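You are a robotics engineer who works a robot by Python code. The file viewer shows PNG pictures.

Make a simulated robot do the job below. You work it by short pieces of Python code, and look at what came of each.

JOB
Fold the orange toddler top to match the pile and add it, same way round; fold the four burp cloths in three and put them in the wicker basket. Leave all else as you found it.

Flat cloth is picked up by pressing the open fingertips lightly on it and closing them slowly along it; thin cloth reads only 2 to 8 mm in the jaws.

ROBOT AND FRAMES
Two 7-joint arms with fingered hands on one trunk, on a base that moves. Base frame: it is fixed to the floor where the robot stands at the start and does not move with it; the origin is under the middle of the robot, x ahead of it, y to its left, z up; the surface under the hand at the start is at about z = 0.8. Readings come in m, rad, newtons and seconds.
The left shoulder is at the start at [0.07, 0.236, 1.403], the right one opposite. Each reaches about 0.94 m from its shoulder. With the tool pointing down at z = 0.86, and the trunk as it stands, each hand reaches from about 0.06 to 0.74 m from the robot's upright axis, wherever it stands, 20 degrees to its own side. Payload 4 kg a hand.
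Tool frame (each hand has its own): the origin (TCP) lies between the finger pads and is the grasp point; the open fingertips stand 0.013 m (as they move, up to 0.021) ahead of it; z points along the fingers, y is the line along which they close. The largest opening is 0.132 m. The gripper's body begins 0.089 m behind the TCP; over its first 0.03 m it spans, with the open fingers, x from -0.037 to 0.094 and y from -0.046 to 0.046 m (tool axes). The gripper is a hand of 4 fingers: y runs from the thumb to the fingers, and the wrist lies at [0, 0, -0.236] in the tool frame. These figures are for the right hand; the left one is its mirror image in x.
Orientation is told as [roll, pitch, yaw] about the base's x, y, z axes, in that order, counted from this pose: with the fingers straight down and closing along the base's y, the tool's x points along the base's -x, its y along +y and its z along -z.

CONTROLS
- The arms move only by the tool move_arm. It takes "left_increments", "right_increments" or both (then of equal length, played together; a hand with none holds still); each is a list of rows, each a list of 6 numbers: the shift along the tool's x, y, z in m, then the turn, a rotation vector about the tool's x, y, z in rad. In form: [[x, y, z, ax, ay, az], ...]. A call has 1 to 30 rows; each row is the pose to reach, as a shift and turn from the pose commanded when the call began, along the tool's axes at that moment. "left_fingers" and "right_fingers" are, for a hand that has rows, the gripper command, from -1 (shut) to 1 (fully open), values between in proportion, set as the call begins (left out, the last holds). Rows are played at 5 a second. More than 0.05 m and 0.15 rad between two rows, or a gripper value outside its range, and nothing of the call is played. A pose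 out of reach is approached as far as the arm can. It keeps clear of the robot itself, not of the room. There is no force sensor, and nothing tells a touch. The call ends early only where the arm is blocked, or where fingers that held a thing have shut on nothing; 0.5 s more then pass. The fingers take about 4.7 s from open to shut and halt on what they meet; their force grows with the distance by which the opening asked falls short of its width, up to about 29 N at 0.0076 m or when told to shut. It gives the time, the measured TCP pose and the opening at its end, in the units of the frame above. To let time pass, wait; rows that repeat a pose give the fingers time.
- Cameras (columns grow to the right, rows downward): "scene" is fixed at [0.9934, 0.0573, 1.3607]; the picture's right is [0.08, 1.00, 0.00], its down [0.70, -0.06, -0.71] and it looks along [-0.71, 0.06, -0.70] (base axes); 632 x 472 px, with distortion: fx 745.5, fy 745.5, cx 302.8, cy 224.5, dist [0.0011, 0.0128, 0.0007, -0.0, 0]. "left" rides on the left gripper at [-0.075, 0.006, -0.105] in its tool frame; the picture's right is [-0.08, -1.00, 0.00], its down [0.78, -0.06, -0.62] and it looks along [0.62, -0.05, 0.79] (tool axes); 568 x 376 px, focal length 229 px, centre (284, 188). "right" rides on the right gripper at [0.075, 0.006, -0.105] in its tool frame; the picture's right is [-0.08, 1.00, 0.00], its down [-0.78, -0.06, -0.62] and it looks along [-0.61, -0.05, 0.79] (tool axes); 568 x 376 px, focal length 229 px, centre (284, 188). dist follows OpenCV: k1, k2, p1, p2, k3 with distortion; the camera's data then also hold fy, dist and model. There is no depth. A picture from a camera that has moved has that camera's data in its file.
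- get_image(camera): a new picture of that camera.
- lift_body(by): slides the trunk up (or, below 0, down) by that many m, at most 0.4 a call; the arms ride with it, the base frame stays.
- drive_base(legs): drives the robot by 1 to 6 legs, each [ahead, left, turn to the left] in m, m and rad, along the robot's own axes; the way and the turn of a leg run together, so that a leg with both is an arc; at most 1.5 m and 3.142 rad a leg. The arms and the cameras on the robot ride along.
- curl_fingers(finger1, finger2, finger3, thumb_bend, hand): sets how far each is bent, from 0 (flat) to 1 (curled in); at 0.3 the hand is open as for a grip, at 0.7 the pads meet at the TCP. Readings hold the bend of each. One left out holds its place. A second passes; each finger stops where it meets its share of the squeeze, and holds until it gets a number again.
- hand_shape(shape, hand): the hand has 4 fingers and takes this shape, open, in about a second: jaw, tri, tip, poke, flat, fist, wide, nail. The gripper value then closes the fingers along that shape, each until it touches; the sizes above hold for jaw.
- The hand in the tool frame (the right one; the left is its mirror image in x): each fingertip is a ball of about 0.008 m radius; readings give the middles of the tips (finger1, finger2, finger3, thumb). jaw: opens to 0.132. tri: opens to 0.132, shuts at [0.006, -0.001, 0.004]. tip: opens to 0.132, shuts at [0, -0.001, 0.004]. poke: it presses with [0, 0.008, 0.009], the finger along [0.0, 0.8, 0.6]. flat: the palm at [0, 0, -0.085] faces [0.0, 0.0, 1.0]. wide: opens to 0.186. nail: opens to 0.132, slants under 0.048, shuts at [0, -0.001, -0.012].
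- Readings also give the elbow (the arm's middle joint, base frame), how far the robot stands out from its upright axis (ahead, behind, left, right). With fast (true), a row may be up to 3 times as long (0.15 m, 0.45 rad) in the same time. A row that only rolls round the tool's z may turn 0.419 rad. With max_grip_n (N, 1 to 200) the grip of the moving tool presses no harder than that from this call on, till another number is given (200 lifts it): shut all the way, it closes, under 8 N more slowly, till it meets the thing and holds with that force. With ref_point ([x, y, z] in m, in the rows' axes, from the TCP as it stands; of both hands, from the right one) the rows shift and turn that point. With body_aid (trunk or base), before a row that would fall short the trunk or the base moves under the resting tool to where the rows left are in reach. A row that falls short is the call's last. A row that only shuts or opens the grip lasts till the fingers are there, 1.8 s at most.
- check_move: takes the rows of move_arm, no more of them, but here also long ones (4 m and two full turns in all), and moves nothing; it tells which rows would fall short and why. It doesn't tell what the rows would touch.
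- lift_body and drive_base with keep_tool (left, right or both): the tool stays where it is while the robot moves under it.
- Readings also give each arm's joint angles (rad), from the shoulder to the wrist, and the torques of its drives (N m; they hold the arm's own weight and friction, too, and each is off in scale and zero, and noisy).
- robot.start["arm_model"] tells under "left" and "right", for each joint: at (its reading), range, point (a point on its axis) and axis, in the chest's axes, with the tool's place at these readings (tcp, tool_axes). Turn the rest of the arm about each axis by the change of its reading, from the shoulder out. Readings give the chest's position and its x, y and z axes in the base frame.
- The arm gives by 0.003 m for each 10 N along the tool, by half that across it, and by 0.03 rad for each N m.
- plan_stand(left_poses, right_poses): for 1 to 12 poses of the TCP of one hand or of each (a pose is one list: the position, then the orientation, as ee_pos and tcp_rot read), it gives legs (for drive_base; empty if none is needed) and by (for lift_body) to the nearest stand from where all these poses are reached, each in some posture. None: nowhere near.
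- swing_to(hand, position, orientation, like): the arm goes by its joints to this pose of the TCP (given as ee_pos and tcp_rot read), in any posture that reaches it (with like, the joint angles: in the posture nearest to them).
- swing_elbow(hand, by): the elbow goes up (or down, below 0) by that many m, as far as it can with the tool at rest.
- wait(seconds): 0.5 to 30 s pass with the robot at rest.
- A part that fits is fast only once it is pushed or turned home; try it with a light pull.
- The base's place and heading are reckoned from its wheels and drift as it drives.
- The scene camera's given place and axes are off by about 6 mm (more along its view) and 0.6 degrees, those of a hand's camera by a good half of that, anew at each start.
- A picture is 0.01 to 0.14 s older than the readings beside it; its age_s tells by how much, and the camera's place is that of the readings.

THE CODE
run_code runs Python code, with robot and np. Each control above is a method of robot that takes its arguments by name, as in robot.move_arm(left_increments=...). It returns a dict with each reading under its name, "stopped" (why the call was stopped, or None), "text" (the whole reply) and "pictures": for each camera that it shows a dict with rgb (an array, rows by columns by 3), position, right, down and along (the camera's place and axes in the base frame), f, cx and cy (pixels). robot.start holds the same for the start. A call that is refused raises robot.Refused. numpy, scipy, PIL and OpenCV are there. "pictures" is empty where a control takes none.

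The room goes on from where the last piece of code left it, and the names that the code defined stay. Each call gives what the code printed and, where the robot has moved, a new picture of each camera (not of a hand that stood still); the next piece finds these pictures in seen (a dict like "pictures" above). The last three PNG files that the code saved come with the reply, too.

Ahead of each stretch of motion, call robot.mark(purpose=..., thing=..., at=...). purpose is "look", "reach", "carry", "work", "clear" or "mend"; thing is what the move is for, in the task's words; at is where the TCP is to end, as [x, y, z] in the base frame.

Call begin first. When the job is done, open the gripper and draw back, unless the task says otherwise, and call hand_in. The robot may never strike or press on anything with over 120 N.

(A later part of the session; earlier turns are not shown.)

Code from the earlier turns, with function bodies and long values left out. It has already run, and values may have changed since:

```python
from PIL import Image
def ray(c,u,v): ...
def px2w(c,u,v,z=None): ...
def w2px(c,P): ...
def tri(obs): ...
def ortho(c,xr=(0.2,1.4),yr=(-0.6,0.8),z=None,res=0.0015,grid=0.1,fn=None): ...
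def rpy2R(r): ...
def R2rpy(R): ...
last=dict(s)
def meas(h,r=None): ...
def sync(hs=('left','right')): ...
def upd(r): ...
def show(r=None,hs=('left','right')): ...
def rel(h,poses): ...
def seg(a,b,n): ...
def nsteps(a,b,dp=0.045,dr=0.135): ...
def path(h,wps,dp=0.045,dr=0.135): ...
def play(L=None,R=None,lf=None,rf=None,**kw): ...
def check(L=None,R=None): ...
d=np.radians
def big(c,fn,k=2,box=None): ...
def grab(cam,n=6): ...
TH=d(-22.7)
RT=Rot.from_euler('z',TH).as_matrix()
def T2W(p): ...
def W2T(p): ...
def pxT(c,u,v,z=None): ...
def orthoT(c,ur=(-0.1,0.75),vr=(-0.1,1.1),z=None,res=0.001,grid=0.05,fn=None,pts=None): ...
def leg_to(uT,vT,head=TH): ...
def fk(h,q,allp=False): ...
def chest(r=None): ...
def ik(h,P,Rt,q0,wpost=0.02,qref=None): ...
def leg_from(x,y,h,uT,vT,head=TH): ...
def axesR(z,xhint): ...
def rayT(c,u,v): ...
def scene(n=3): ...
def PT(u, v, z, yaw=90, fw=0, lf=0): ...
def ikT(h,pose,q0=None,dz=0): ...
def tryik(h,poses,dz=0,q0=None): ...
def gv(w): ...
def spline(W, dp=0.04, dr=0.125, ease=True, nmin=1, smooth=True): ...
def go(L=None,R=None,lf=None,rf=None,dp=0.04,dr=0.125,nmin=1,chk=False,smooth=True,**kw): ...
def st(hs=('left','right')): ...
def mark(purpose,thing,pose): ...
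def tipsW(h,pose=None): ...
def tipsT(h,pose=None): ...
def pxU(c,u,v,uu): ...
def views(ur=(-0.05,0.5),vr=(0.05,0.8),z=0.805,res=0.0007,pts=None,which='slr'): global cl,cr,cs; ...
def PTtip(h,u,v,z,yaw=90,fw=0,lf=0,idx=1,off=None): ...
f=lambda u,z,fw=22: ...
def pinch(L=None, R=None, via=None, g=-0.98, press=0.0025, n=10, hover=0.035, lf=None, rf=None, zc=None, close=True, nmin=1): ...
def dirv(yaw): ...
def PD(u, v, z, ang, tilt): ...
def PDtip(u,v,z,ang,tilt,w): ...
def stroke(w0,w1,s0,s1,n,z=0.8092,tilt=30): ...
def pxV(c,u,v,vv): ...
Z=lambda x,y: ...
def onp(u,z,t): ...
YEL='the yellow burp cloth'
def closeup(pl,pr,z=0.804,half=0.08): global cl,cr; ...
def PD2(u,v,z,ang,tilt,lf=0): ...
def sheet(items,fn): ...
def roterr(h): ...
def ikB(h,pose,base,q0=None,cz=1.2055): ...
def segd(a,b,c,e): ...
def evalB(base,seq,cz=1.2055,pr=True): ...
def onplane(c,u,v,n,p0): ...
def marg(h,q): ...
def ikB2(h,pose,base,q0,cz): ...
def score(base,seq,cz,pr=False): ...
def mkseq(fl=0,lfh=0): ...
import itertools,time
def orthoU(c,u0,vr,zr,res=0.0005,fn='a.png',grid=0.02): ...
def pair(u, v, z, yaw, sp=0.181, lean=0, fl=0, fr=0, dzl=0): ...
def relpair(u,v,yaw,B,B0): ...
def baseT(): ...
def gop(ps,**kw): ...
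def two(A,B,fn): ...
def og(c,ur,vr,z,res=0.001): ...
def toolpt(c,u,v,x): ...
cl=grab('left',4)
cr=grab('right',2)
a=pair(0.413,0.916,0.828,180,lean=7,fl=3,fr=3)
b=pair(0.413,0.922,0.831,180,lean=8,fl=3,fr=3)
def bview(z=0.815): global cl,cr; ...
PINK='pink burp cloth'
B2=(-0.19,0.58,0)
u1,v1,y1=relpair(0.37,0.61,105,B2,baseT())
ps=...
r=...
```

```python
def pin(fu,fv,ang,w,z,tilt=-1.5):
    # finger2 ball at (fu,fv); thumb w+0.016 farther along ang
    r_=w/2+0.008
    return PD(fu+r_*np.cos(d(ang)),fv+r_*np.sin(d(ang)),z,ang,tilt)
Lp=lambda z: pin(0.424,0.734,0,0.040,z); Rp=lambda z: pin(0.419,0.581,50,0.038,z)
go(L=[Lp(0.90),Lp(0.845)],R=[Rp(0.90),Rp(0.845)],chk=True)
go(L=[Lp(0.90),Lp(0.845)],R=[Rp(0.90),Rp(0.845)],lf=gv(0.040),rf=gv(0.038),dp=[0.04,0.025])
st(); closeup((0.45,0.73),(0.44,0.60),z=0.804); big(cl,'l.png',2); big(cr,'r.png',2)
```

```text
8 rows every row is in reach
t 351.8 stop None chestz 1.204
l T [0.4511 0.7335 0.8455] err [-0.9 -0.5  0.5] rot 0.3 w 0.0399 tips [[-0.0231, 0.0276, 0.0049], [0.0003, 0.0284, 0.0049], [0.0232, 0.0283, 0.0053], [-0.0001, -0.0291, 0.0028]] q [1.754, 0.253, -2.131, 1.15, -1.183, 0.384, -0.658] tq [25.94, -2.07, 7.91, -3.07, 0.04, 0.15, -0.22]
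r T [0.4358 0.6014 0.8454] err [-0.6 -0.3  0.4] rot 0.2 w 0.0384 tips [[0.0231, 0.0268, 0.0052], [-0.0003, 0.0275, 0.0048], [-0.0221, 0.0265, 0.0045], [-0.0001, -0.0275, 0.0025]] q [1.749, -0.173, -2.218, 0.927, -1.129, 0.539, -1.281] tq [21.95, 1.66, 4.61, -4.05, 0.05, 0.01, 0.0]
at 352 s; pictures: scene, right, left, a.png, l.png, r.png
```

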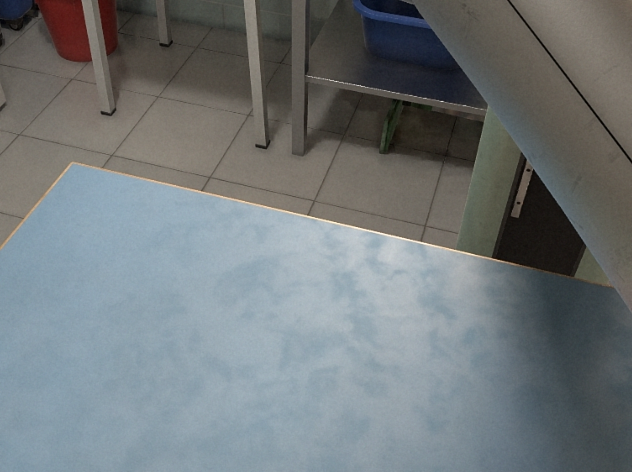

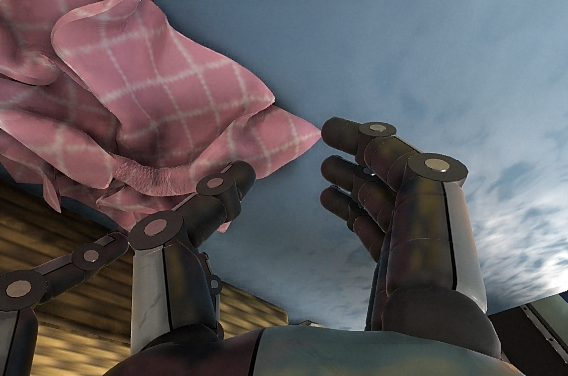

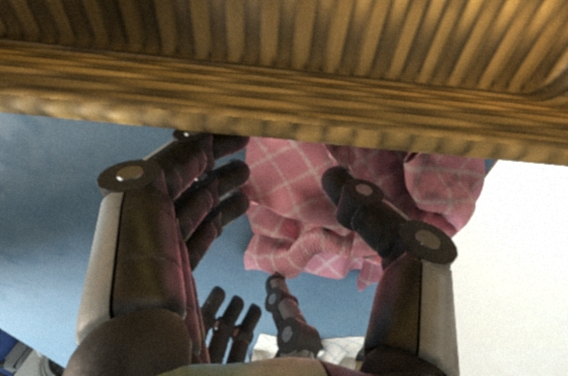

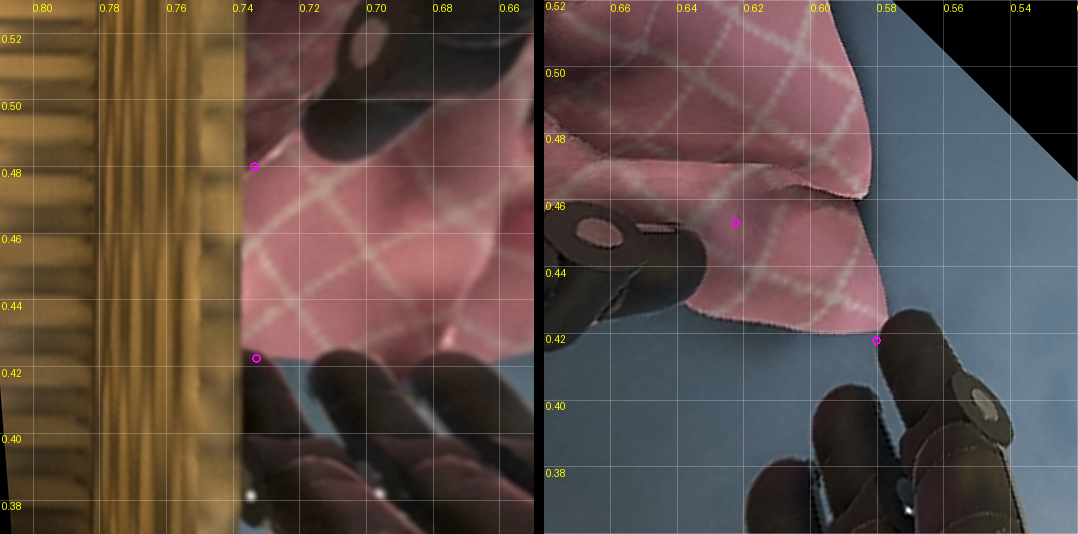

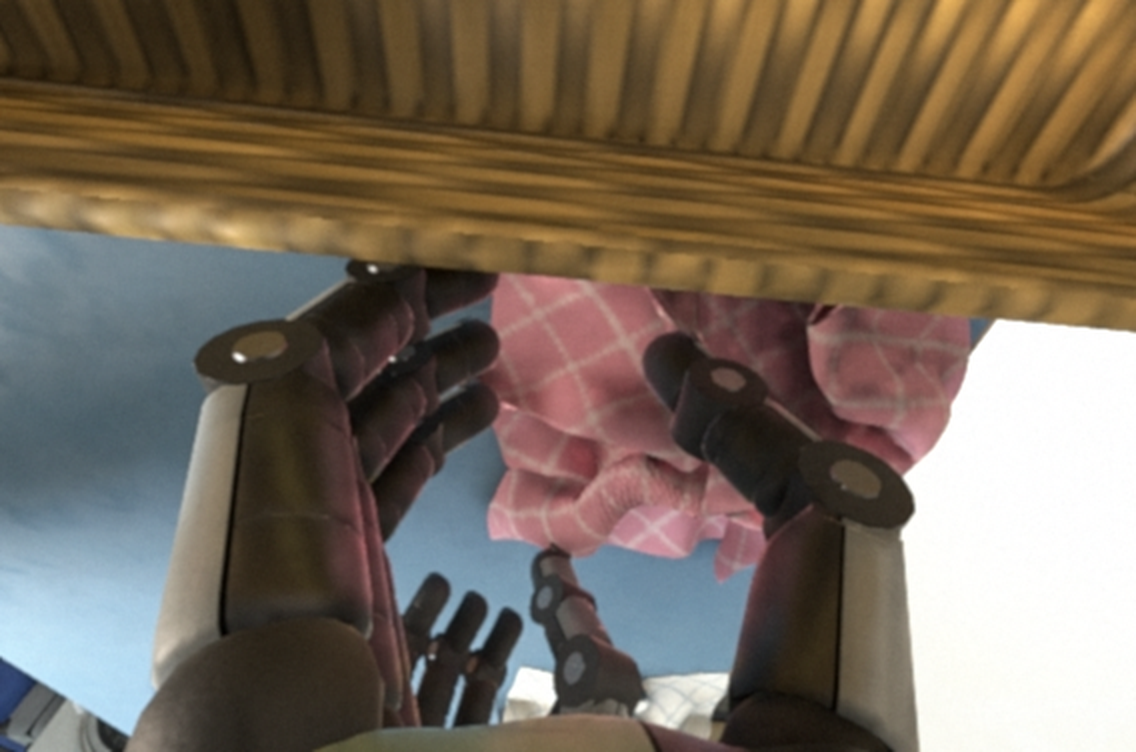

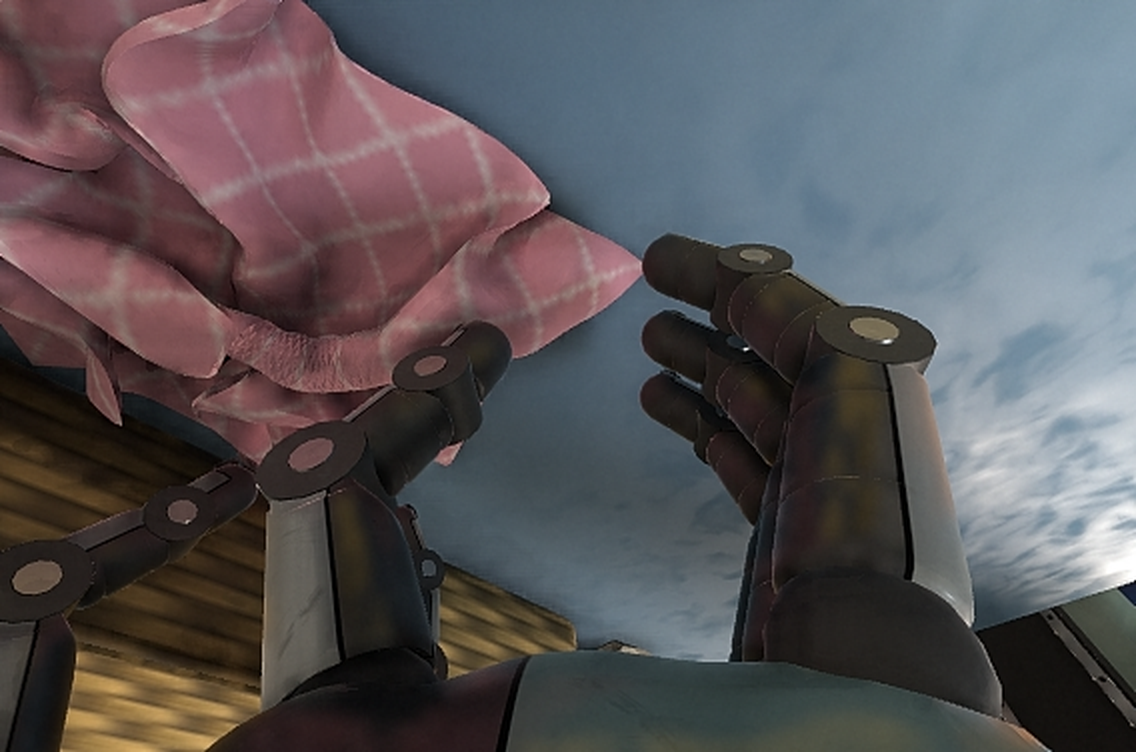

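```python
Lp=lambda z: pin(0.424,0.734,0,0.034,z); Rp=lambda z: pin(0.422,0.582,50,0.038,z)
go(L=[Lp(0.812)],R=[Rp(0.8115)],lf=gv(0.034),dp=0.012)
st()
play(L=[Lp(0.812)]*7,R=[Rp(0.8115)]*7,lf=gv(0.012),rf=gv(0.012),max_grip_n=9)
st(); cl=grab('left',4); cr=grab('right',2); big(cl,'l.png',2); big(cr,'r.png',2)
```

```text
t 353.1 stop None chestz 1.2045
l T [0.4492 0.7326 0.8141] err [ 0.2 -1.4  2.1] rot 0.2 w 0.0336 tips [[-0.0241, 0.0247, 0.0063], [-0.0004, 0.0249, 0.005], [0.0233, 0.0251, 0.0059], [-0.0007, -0.0264, 0.0035]] q [1.676, 0.255, -2.093, 1.114, -1.178, 0.319, -0.682] tq [23.41, -1.74, 6.54, -2.8, -0.02, 0.08, -0.27]
r T [0.4397 0.603  0.8132] err [0.3 0.3 1.7] rot 0.1 w 0.0385 tips [[0.0231, 0.0268, 0.0052], [-0.0003, 0.0275, 0.0048], [-0.0221, 0.0265, 0.0045], [-0.0001, -0.0275, 0.0025]] q [1.656, -0.201, -2.21, 0.819, -1.14, 0.496, -1.34] tq [20.64, 1.14, 3.84, -2.75, -0.05, 0.13, 0.11]
t 356.2 stop None chestz 1.2045
l T [0.4491 0.7329 0.8133] err [ 0.1 -1.1  1.3] rot 0.2 w 0.0083 tips [[-0.0234, 0.0124, 0.0043], [0.0002, 0.0114, 0.0042], [0.0233, 0.0098, 0.0056], [-0.0001, -0.0119, 0.0033]] q [1.676, 0.253, -2.094, 1.112, -1.178, 0.323, -0.682] tq [24.04, -2.11, 7.18, -2.44, -0.08, 0.08, -0.16]
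r T [0.4389 0.602  0.8123] err [-0.5 -0.7  0.8] rot 0.1 w 0.0091 tips [[0.0236, 0.0101, 0.0046], [-0.0002, 0.0115, 0.0045], [-0.0226, 0.0109, 0.0042], [0.0004, -0.0128, 0.0032]] q [1.656, -0.197, -2.208, 0.826, -1.14, 0.494, -1.339] tq [21.74, 1.54, 4.44, -2.93, -0.09, -0.09, 0.09]
at 356 s; pictures: scene, right, left, l.png, r.png
```

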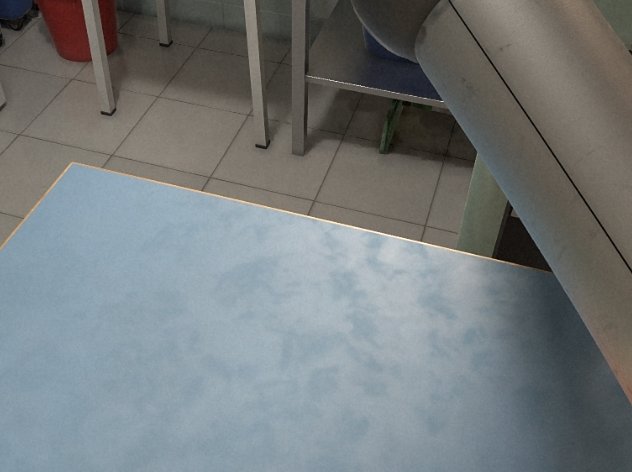

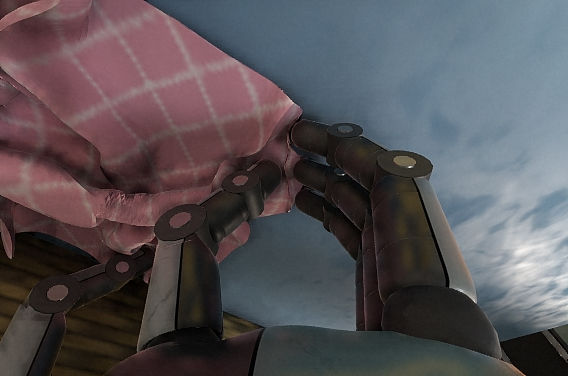

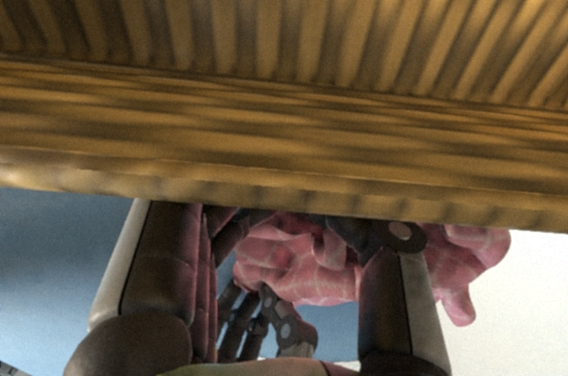

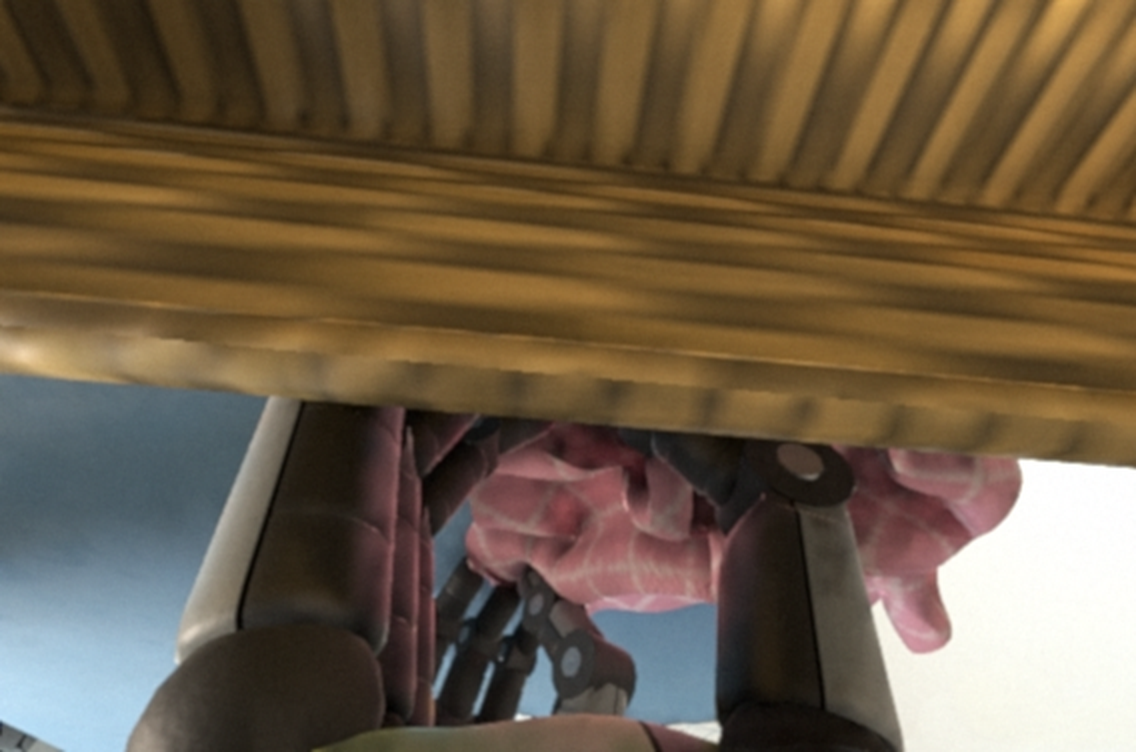

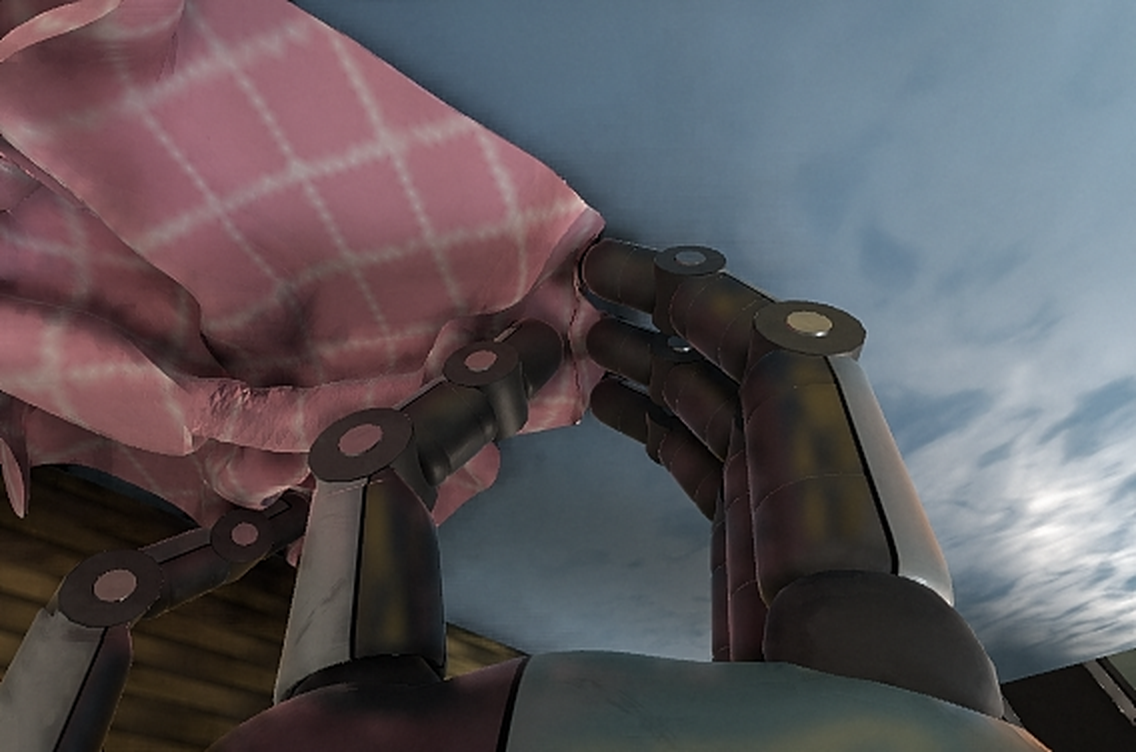

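```python
def held(h):
    t=np.array(last[h+'_fingertips']); return round(float(np.linalg.norm(t[1]-t[3])),4)
def nip(h):
    r=upd(robot.curl_fingers(finger1=0.68,finger2=0.8,finger3=0.68,thumb_bend=0.8,hand=h)); print(h,r['stopped'],last[h+'_bend'],held(h),last[h+'_fingertips'])
nip('left'); nip('right')
Lw=[PD(0.445,0.730,0.84,0,0),PD(0.425,0.715,0.90,-5,0)]
Rw=[PD(0.434,0.595,0.84,48,0),PD(0.415,0.535,0.90,25,0)]
mark('carry',PINK,Lw[-1])
go(L=Lw,R=Rw,dp=[0.015,0.03],dr=0.1)
st(); print(held('left'),held('right')); cl=grab('left',4); cr=grab('right',2); big(cl,'l.png',2); big(cr,'r.png',2)
```

```text
left None [0.68, 0.69, 0.69, 0.74] 0.013 [[-0.0232, 0.0116, 0.0051], [-0.0005, 0.0102, 0.0046], [0.0236, 0.0112, 0.005], [-0.0001, -0.0005, -0.0027]]
right None [0.68, 0.7, 0.68, 0.68] 0.0172 [[0.0236, 0.0101, 0.0046], [-0.0004, 0.0087, 0.0049], [-0.0232, 0.0119, 0.005], [0.0001, -0.0082, 0.0016]]
t 361.4 stop None chestz 1.2049
l T [0.4243 0.7136 0.9006] err [-0.7 -1.4  0.6] rot 0.3 w 0.0113 tips [[-0.0229, 0.0111, 0.0062], [-0.0005, 0.0128, 0.0052], [0.0236, 0.0112, 0.005], [-0.0003, 0.0022, -0.0025]] q [1.836, 0.328, -2.005, 1.36, -1.279, 0.309, -0.639] tq [25.8, -1.31, 9.38, -2.51, -0.08, -0.06, -0.14]
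r T [0.4137 0.5331 0.9007] err [-1.3 -1.9  0.7] rot 0.1 w 0.0148 tips [[0.0236, 0.0101, 0.0046], [-0.0002, 0.0093, 0.0043], [-0.0235, 0.0105, 0.0054], [0.0, -0.0068, -0.0005]] q [1.841, 0.138, -2.018, 1.299, -1.246, 0.361, -0.843] tq [21.41, 0.94, 7.42, -2.9, 0.0, -0.01, 0.0]
0.0131 0.0168
at 361 s; pictures: scene, right, left, l.png, r.png
```

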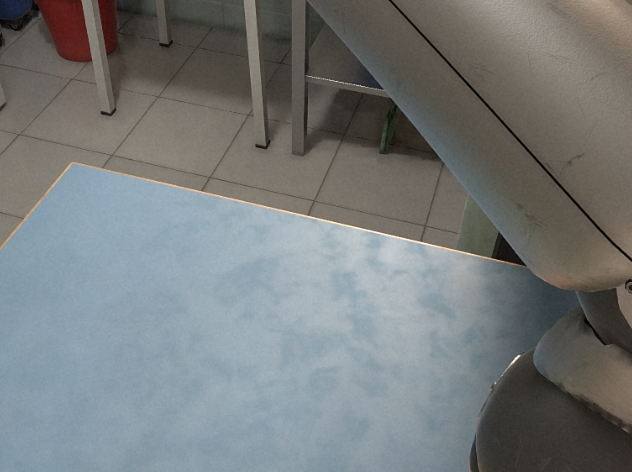

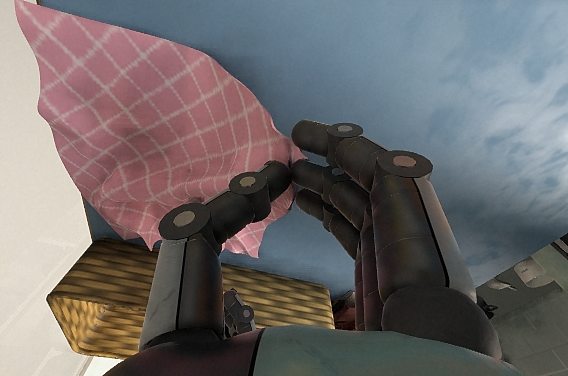

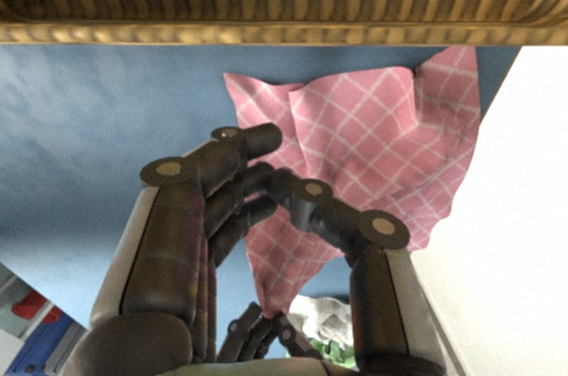

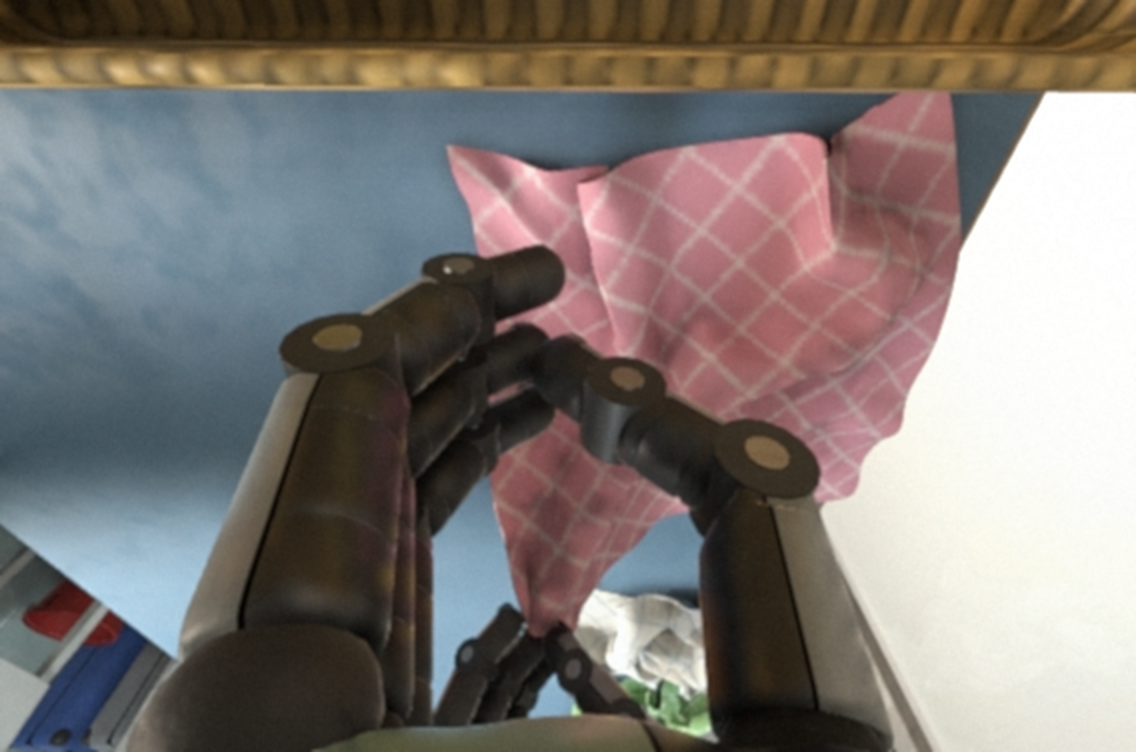

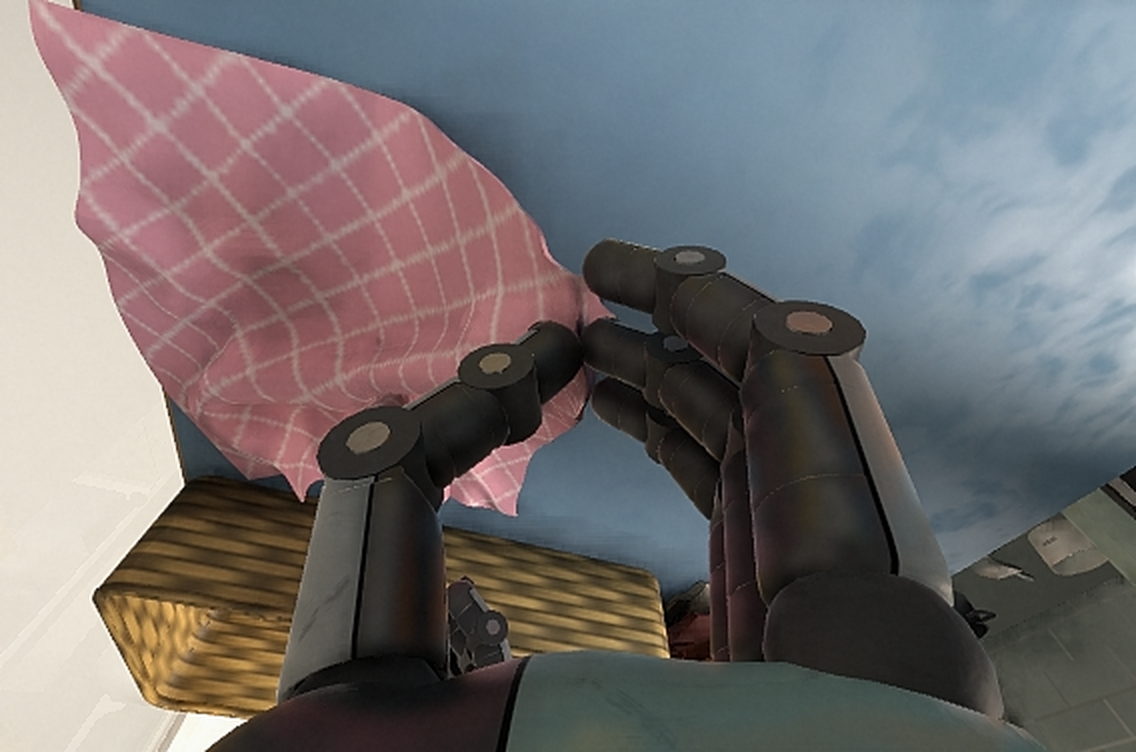

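```python
two(orthoT(cl,(0.35,0.62),(0.56,0.80),0.804,0.0004,grid=0.02),orthoT(cr,(0.35,0.62),(0.56,0.80),0.804,0.0004,grid=0.02),'a.png')
P,e=tri([(cl,447/2,146/2),(cr,516/2,516/2)]); print(np.round(W2T(P),3),e)
```

```text
[0.375 0.749 0.803] [array([-1.3,  0.2]), array([-0.7, -0.3])]
at 361 s; pictures: a.png
```

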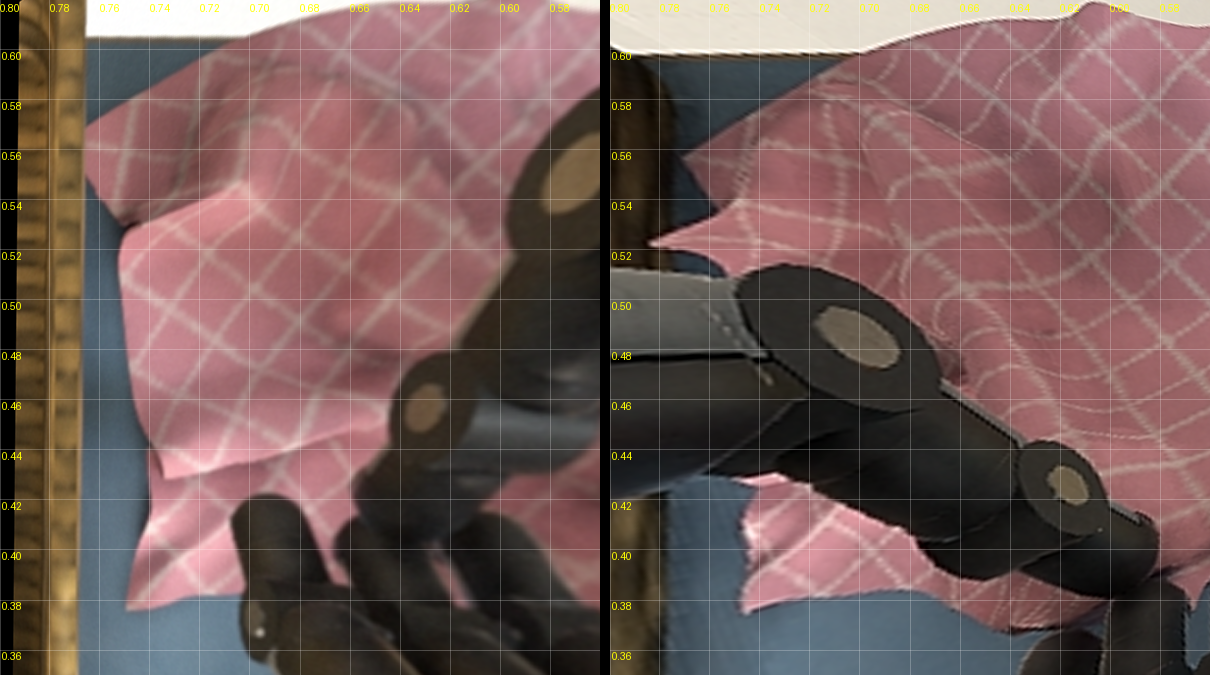

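```python
Lw=[PD(0.405,0.695,0.895,-25,-1),PD(0.39,0.675,0.885,-42,-1.5)]
Rw=[PD(0.385,0.485,0.875,12,0),PD(0.36,0.44,0.85,0,0)]
mark('mend',PINK,Lw[-1])
go(L=Lw,R=Rw,lf=gv(0.048),dp=0.02,dr=0.1)
st(); print(held('right')); cl=grab('left',4); cr=grab('right',2); big(cl,'l.png',2); big(cr,'r.png',2)
two(orthoT(cl,(0.3,0.56),(0.54,0.78),0.804,0.0004,grid=0.02),orthoT(cr,(0.3,0.56),(0.54,0.78),0.804,0.0004,grid=0.02),'a.png')
```

```text
t 364.1 stop None chestz 1.2051
l T [0.3892 0.6733 0.8858] err [-0.8 -1.7  0.8] rot 0.2 w 0.0479 tips [[-0.0232, 0.0319, 0.0052], [-0.0001, 0.0321, 0.0048], [0.0232, 0.0322, 0.0051], [-0.0002, -0.0344, 0.0029]] q [1.874, 0.253, -2.084, 1.473, -1.19, 0.339, -1.107] tq [23.91, -0.56, 9.18, -2.53, -0.07, 0.02, -0.16]
r T [0.3598 0.4386 0.8504] err [-0.2 -1.4  0.4] rot 0.1 w 0.0148 tips [[0.0236, 0.0101, 0.0046], [-0.0002, 0.0093, 0.0043], [-0.0235, 0.0105, 0.0054], [0.0, -0.0068, -0.0005]] q [1.756, 0.463, -1.974, 1.649, -1.237, 0.136, -0.391] tq [19.91, -0.47, 8.86, -0.58, -0.11, 0.02, 0.13]
0.0168
at 364 s; pictures: scene, right, left, l.png, r.png, a.png
```

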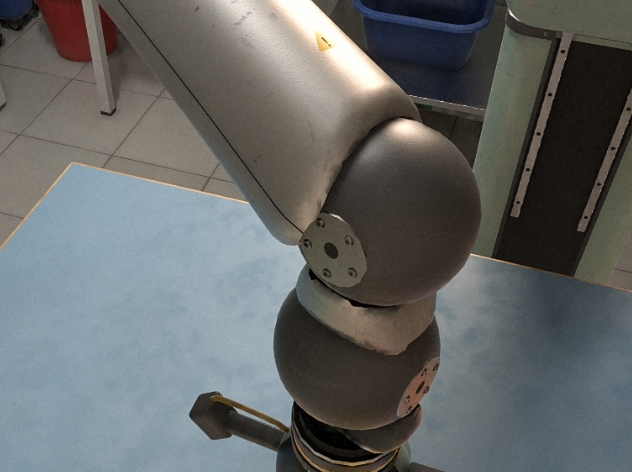

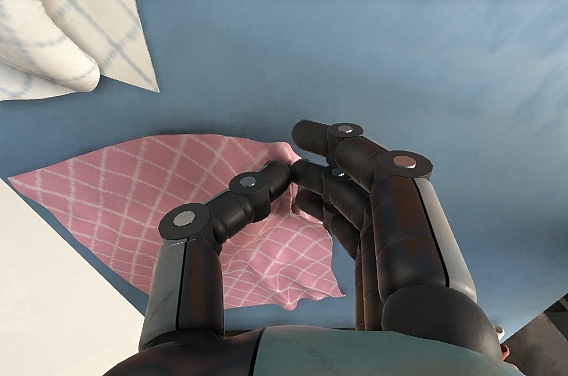

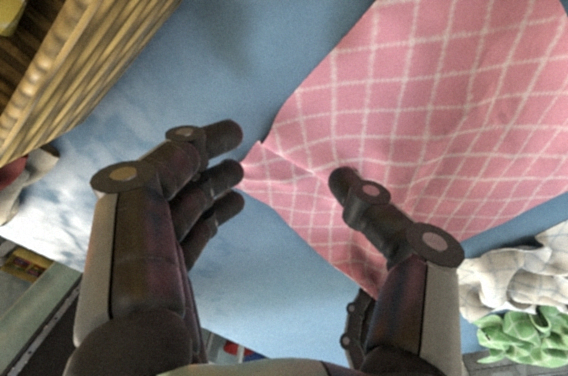

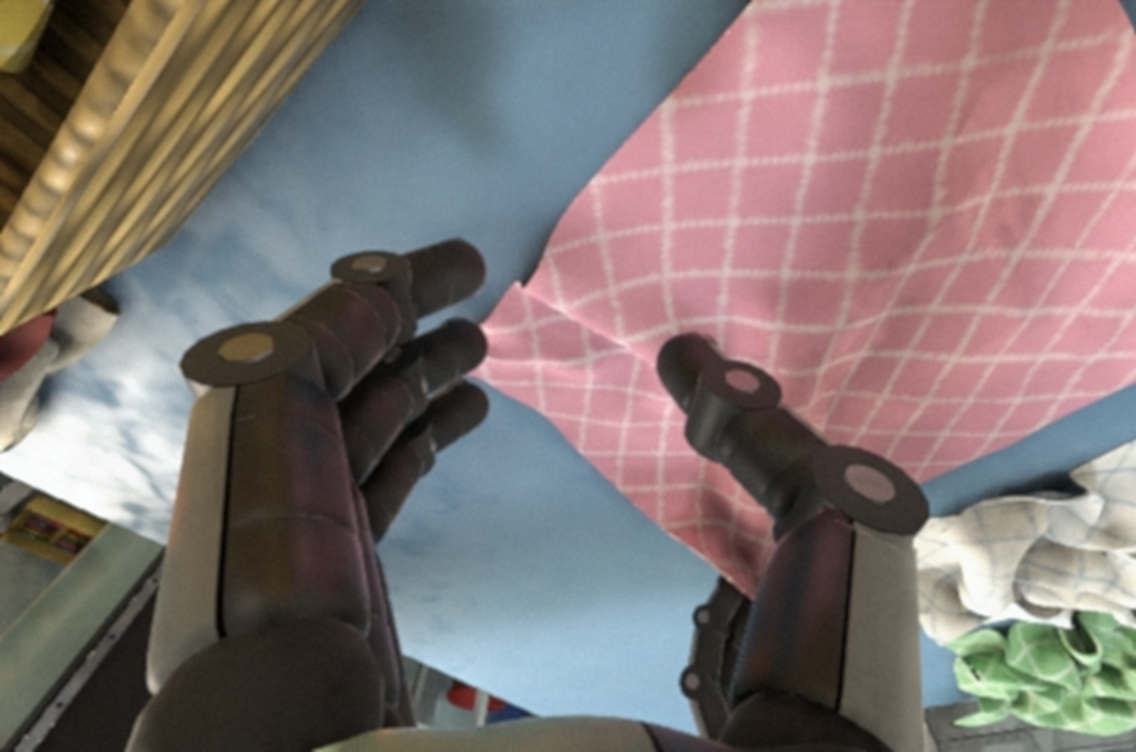

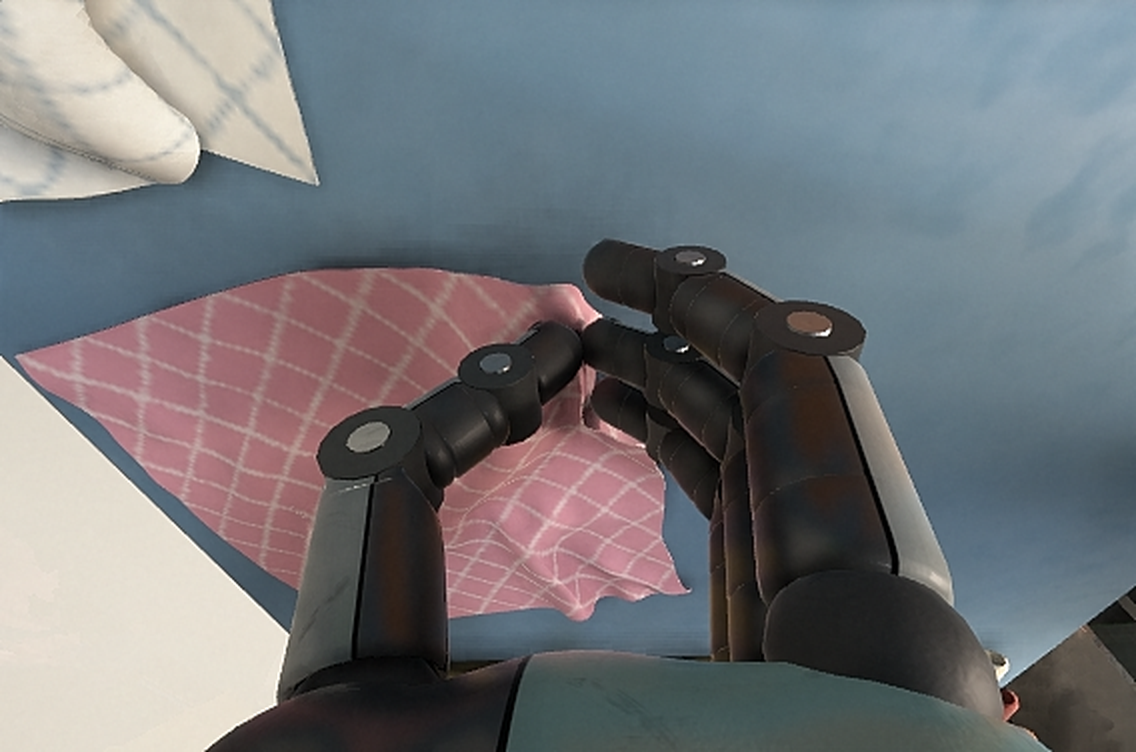

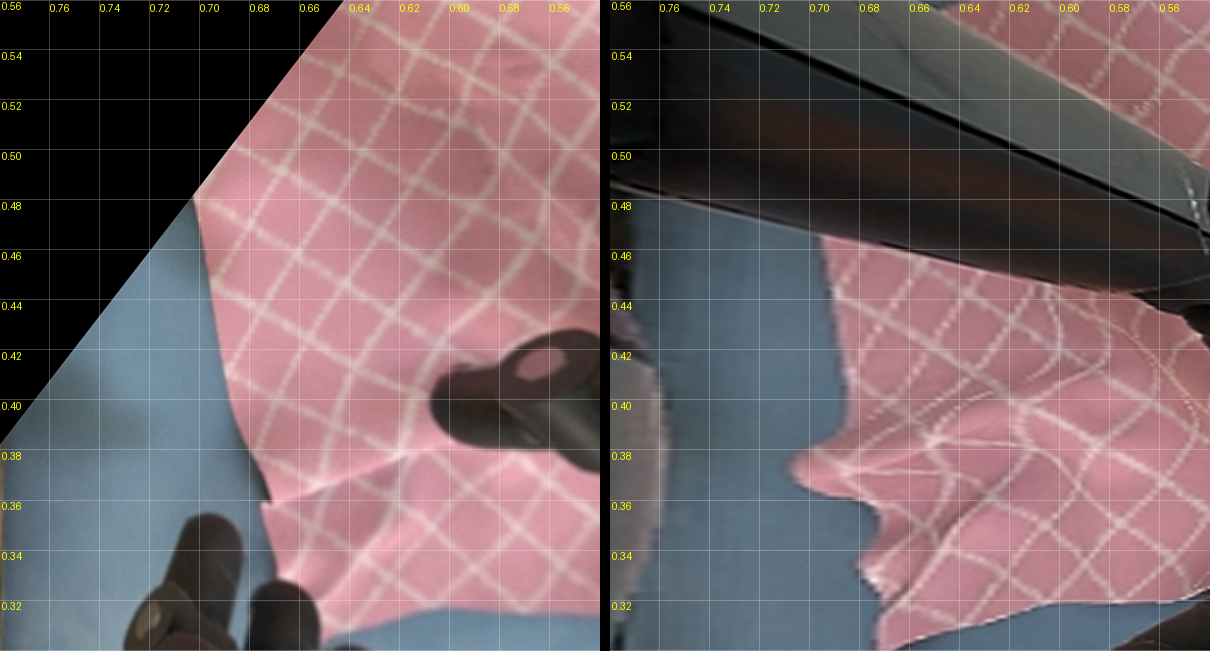

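```python
print(np.round(pxT(cr,690/2,592/2,0.804),3))
Lp=lambda z: pin(0.302,0.666,-32,0.047,z,-2.0)
mark('reach',PINK,Lp(0.81))
go(L=[Lp(0.84),Lp(0.809)],dp=[0.035,0.012],dr=0.1)
st(['left']); big(grab('left',3),'l.png',2)
play(L=[Lp(0.809)]*5,lf=gv(0.022),max_grip_n=7)
st(['left']); big(grab('left',3),'r.png',2)
```

```text
[0.296 0.672 0.804]
t 365.8 stop None chestz 1.2052
l T [0.3287 0.647  0.8138] err [-0.  -2.3  4.8] rot 0.8 w 0.048 tips [[-0.0232, 0.0319, 0.0052], [-0.0001, 0.0321, 0.0048], [0.0232, 0.0322, 0.0051], [0.0, -0.0314, 0.0024]] q [1.726, 0.264, -2.046, 1.63, -1.147, 0.138, -0.775] tq [17.91, -1.21, 6.43, 0.79, 0.26, 0.11, -0.16]
t 368.1 stop None chestz 1.2051
l T [0.328  0.6471 0.813 ] err [-0.7 -2.2  4. ] rot 0.2 w 0.0202 tips [[-0.0225, 0.0149, 0.0051], [0.0001, 0.018, 0.0045], [0.0226, 0.0147, 0.004], [-0.0003, -0.0163, 0.0014]] q [1.724, 0.26, -2.047, 1.623, -1.148, 0.145, -0.778] tq [19.6, -1.59, 6.91, -0.31, 0.07, -0.18, -0.15]
at 368 s; pictures: scene, left, l.png, r.png
```

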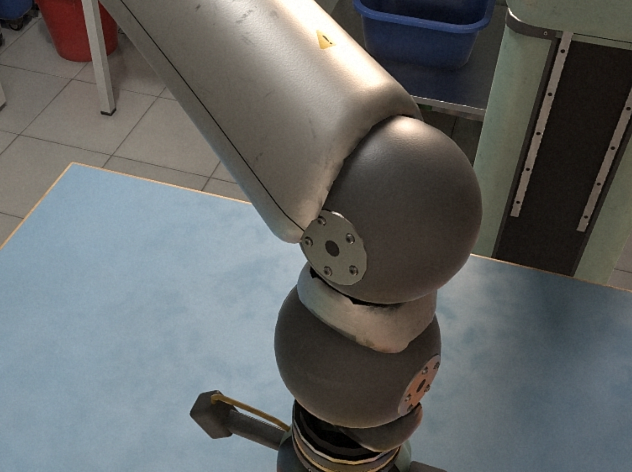

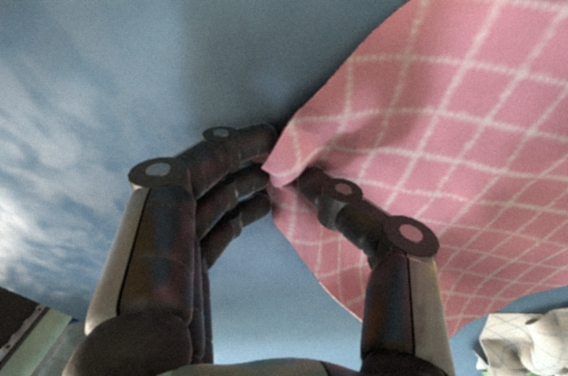

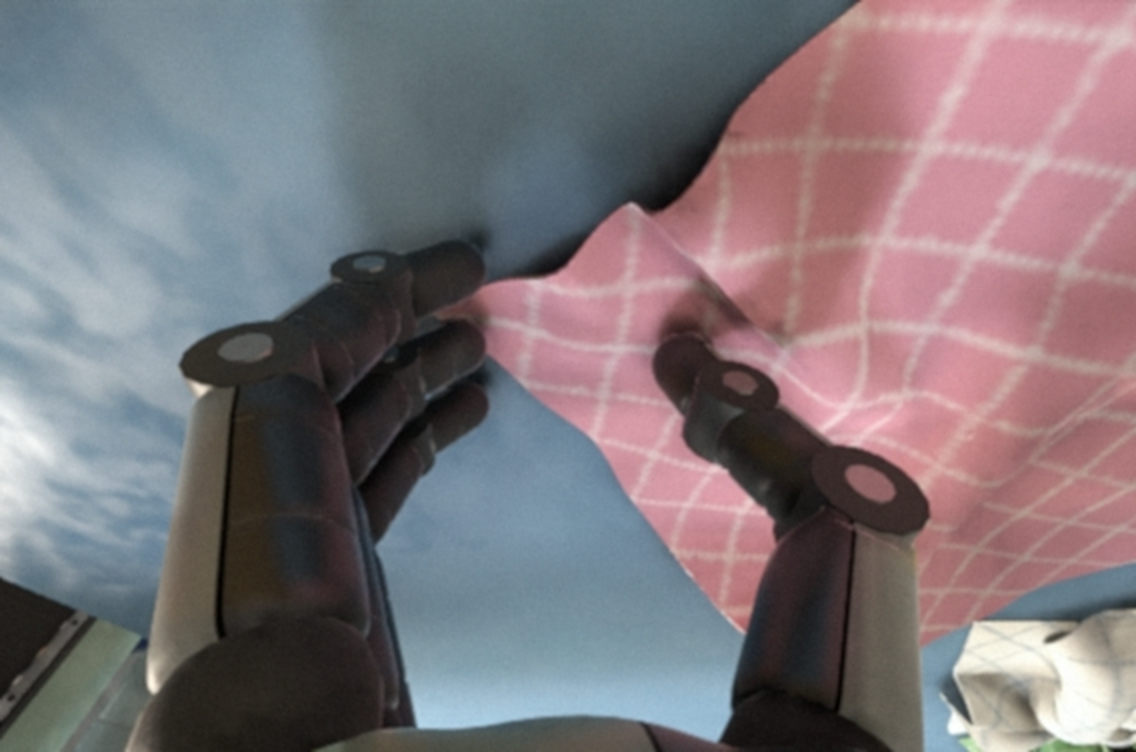

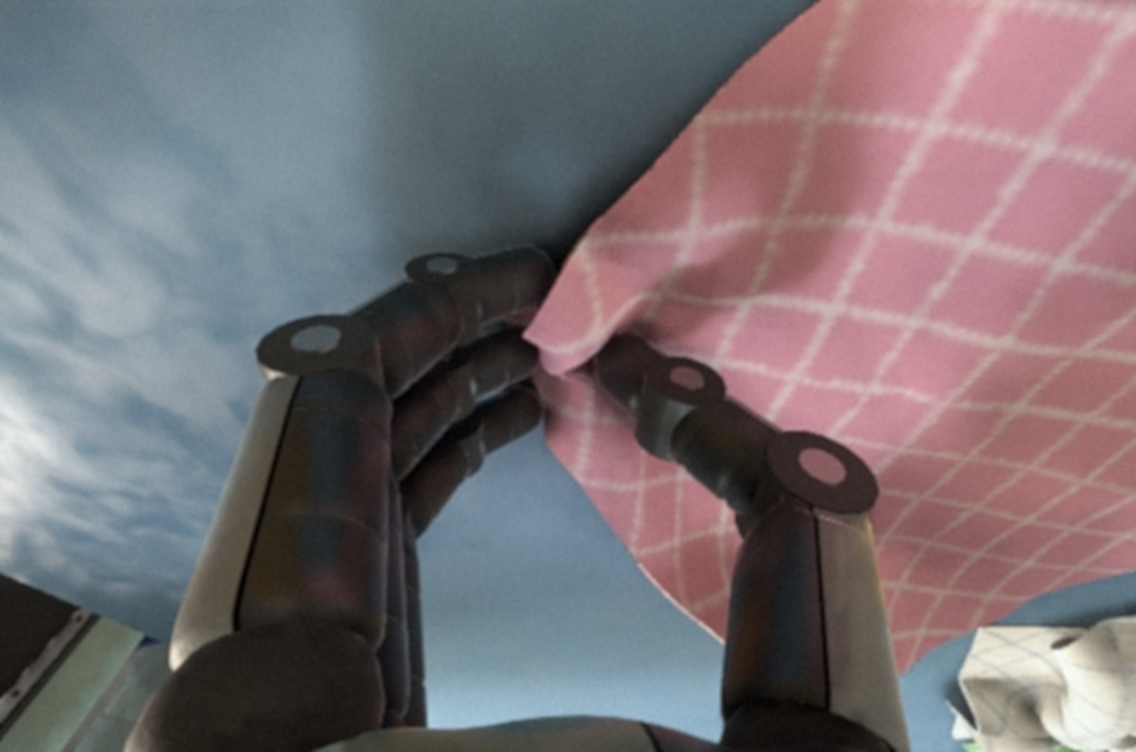

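```python
play(L=[Lp(0.811)]*5,lf=-0.98,max_grip_n=12)
st(['left']); print(held('left')); big(grab('left',3),'l.png',2)
```

```text
t 369.6 stop None chestz 1.2051
l T [0.3281 0.6474 0.8129] err [-0.6 -1.9  1.9] rot 0.2 w 0.0088 tips [[-0.023, 0.0059, 0.0039], [0.0009, 0.0123, 0.0032], [0.0226, 0.0058, 0.0028], [0.0004, -0.0067, 0.0004]] q [1.726, 0.258, -2.047, 1.623, -1.152, 0.147, -0.778] tq [21.71, -1.04, 7.77, -1.18, -0.16, -0.1, -0.19]
0.0192
at 370 s; pictures: scene, left, l.png
```

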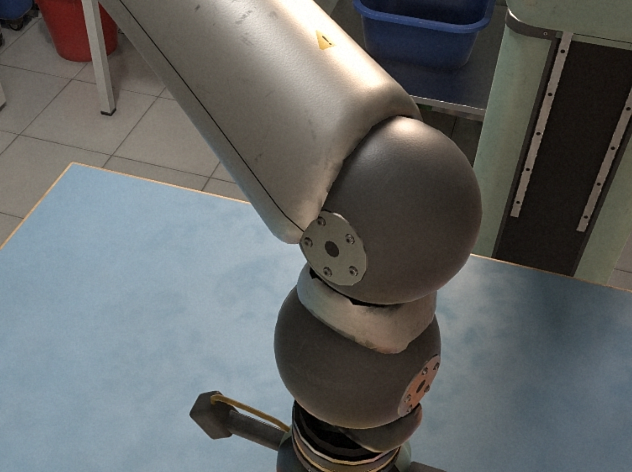

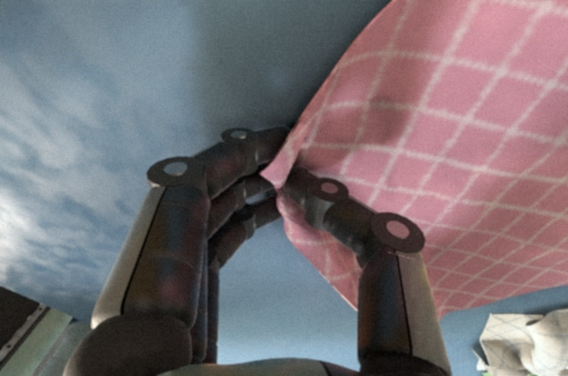

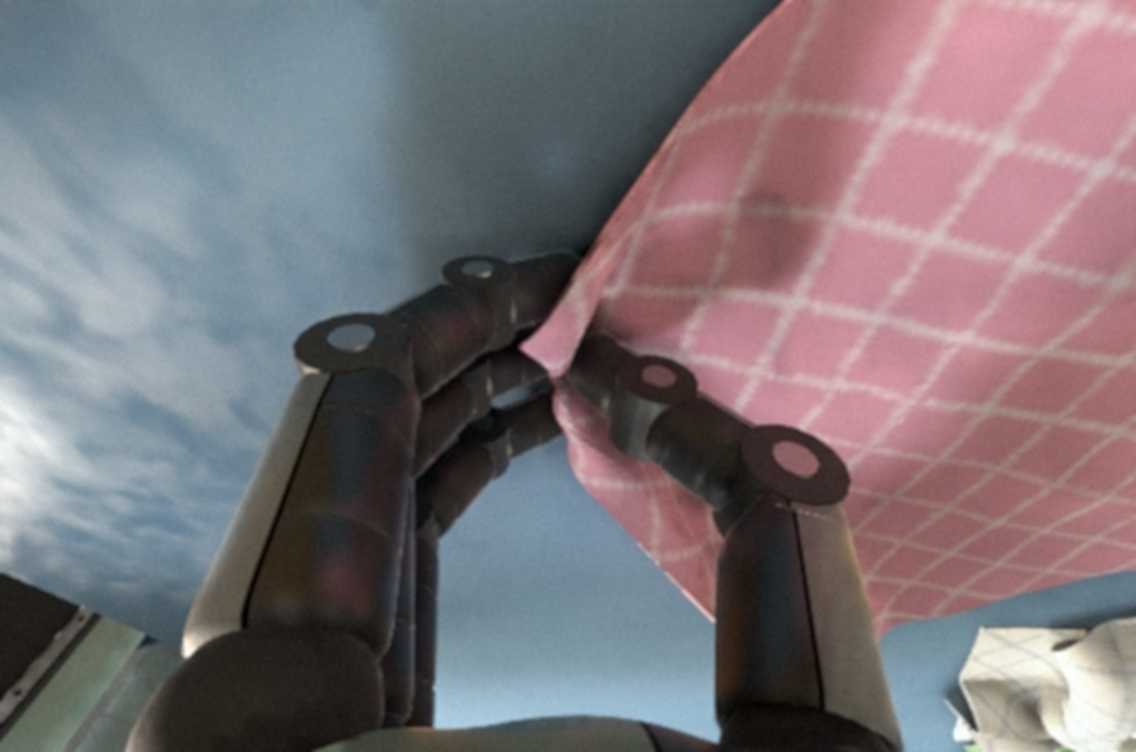

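```python
def edge(u,z,vc,sp,fw=0,dul=0,dzl=0,al=-5,ar=5):
    return [PD(u+dul,vc+sp/2,z+dzl,al,fw),PD(u,vc-sp/2,z,ar,fw)]
ps=[[PD(0.335,0.66,0.86,-25,0),PD(0.36,0.447,0.875,3,0)],edge(0.39,0.96,0.572,0.226,al=-15),edge(0.43,1.045,0.578,0.228,al=-10)]
mark('work',PINK,ps[-1][0])
gop(ps,dp=[0.02,0.035,0.035]); st(); print(held('left'),held('right'))
time.sleep(1); cl=grab('left',3); cr=grab('right',2); big(cl,'l.png',2); big(cr,'r.png',2)
```

```text
t 372.7 stop None chestz 1.2057
l T [0.4298 0.6904 1.0447] err [-0.2 -1.6 -0.3] rot 0.2 w 0.0006 tips [[-0.0235, -0.0008, 0.0021], [0.0, 0.0119, 0.0059], [0.0233, 0.001, 0.0032], [-0.0004, -0.0059, 0.0012]] q [2.168, 0.185, -2.178, 1.286, -1.285, 0.691, -0.733] tq [23.78, 0.11, 6.97, -5.72, 0.07, -0.01, -0.21]
r T [0.4293 0.4625 1.0452] err [-0.7 -1.5  0.2] rot 0.3 w 0.0141 tips [[0.0236, 0.0101, 0.0046], [0.0002, 0.0065, 0.0031], [-0.0235, 0.0105, 0.0054], [0.0, -0.006, 0.0002]] q [2.175, 0.209, -2.176, 1.316, -1.276, 0.674, -0.625] tq [20.17, 1.63, 6.37, -4.34, 0.06, -0.09, 0.11]
0.0184 0.0128
at 374 s; pictures: scene, right, left, l.png, r.png
```

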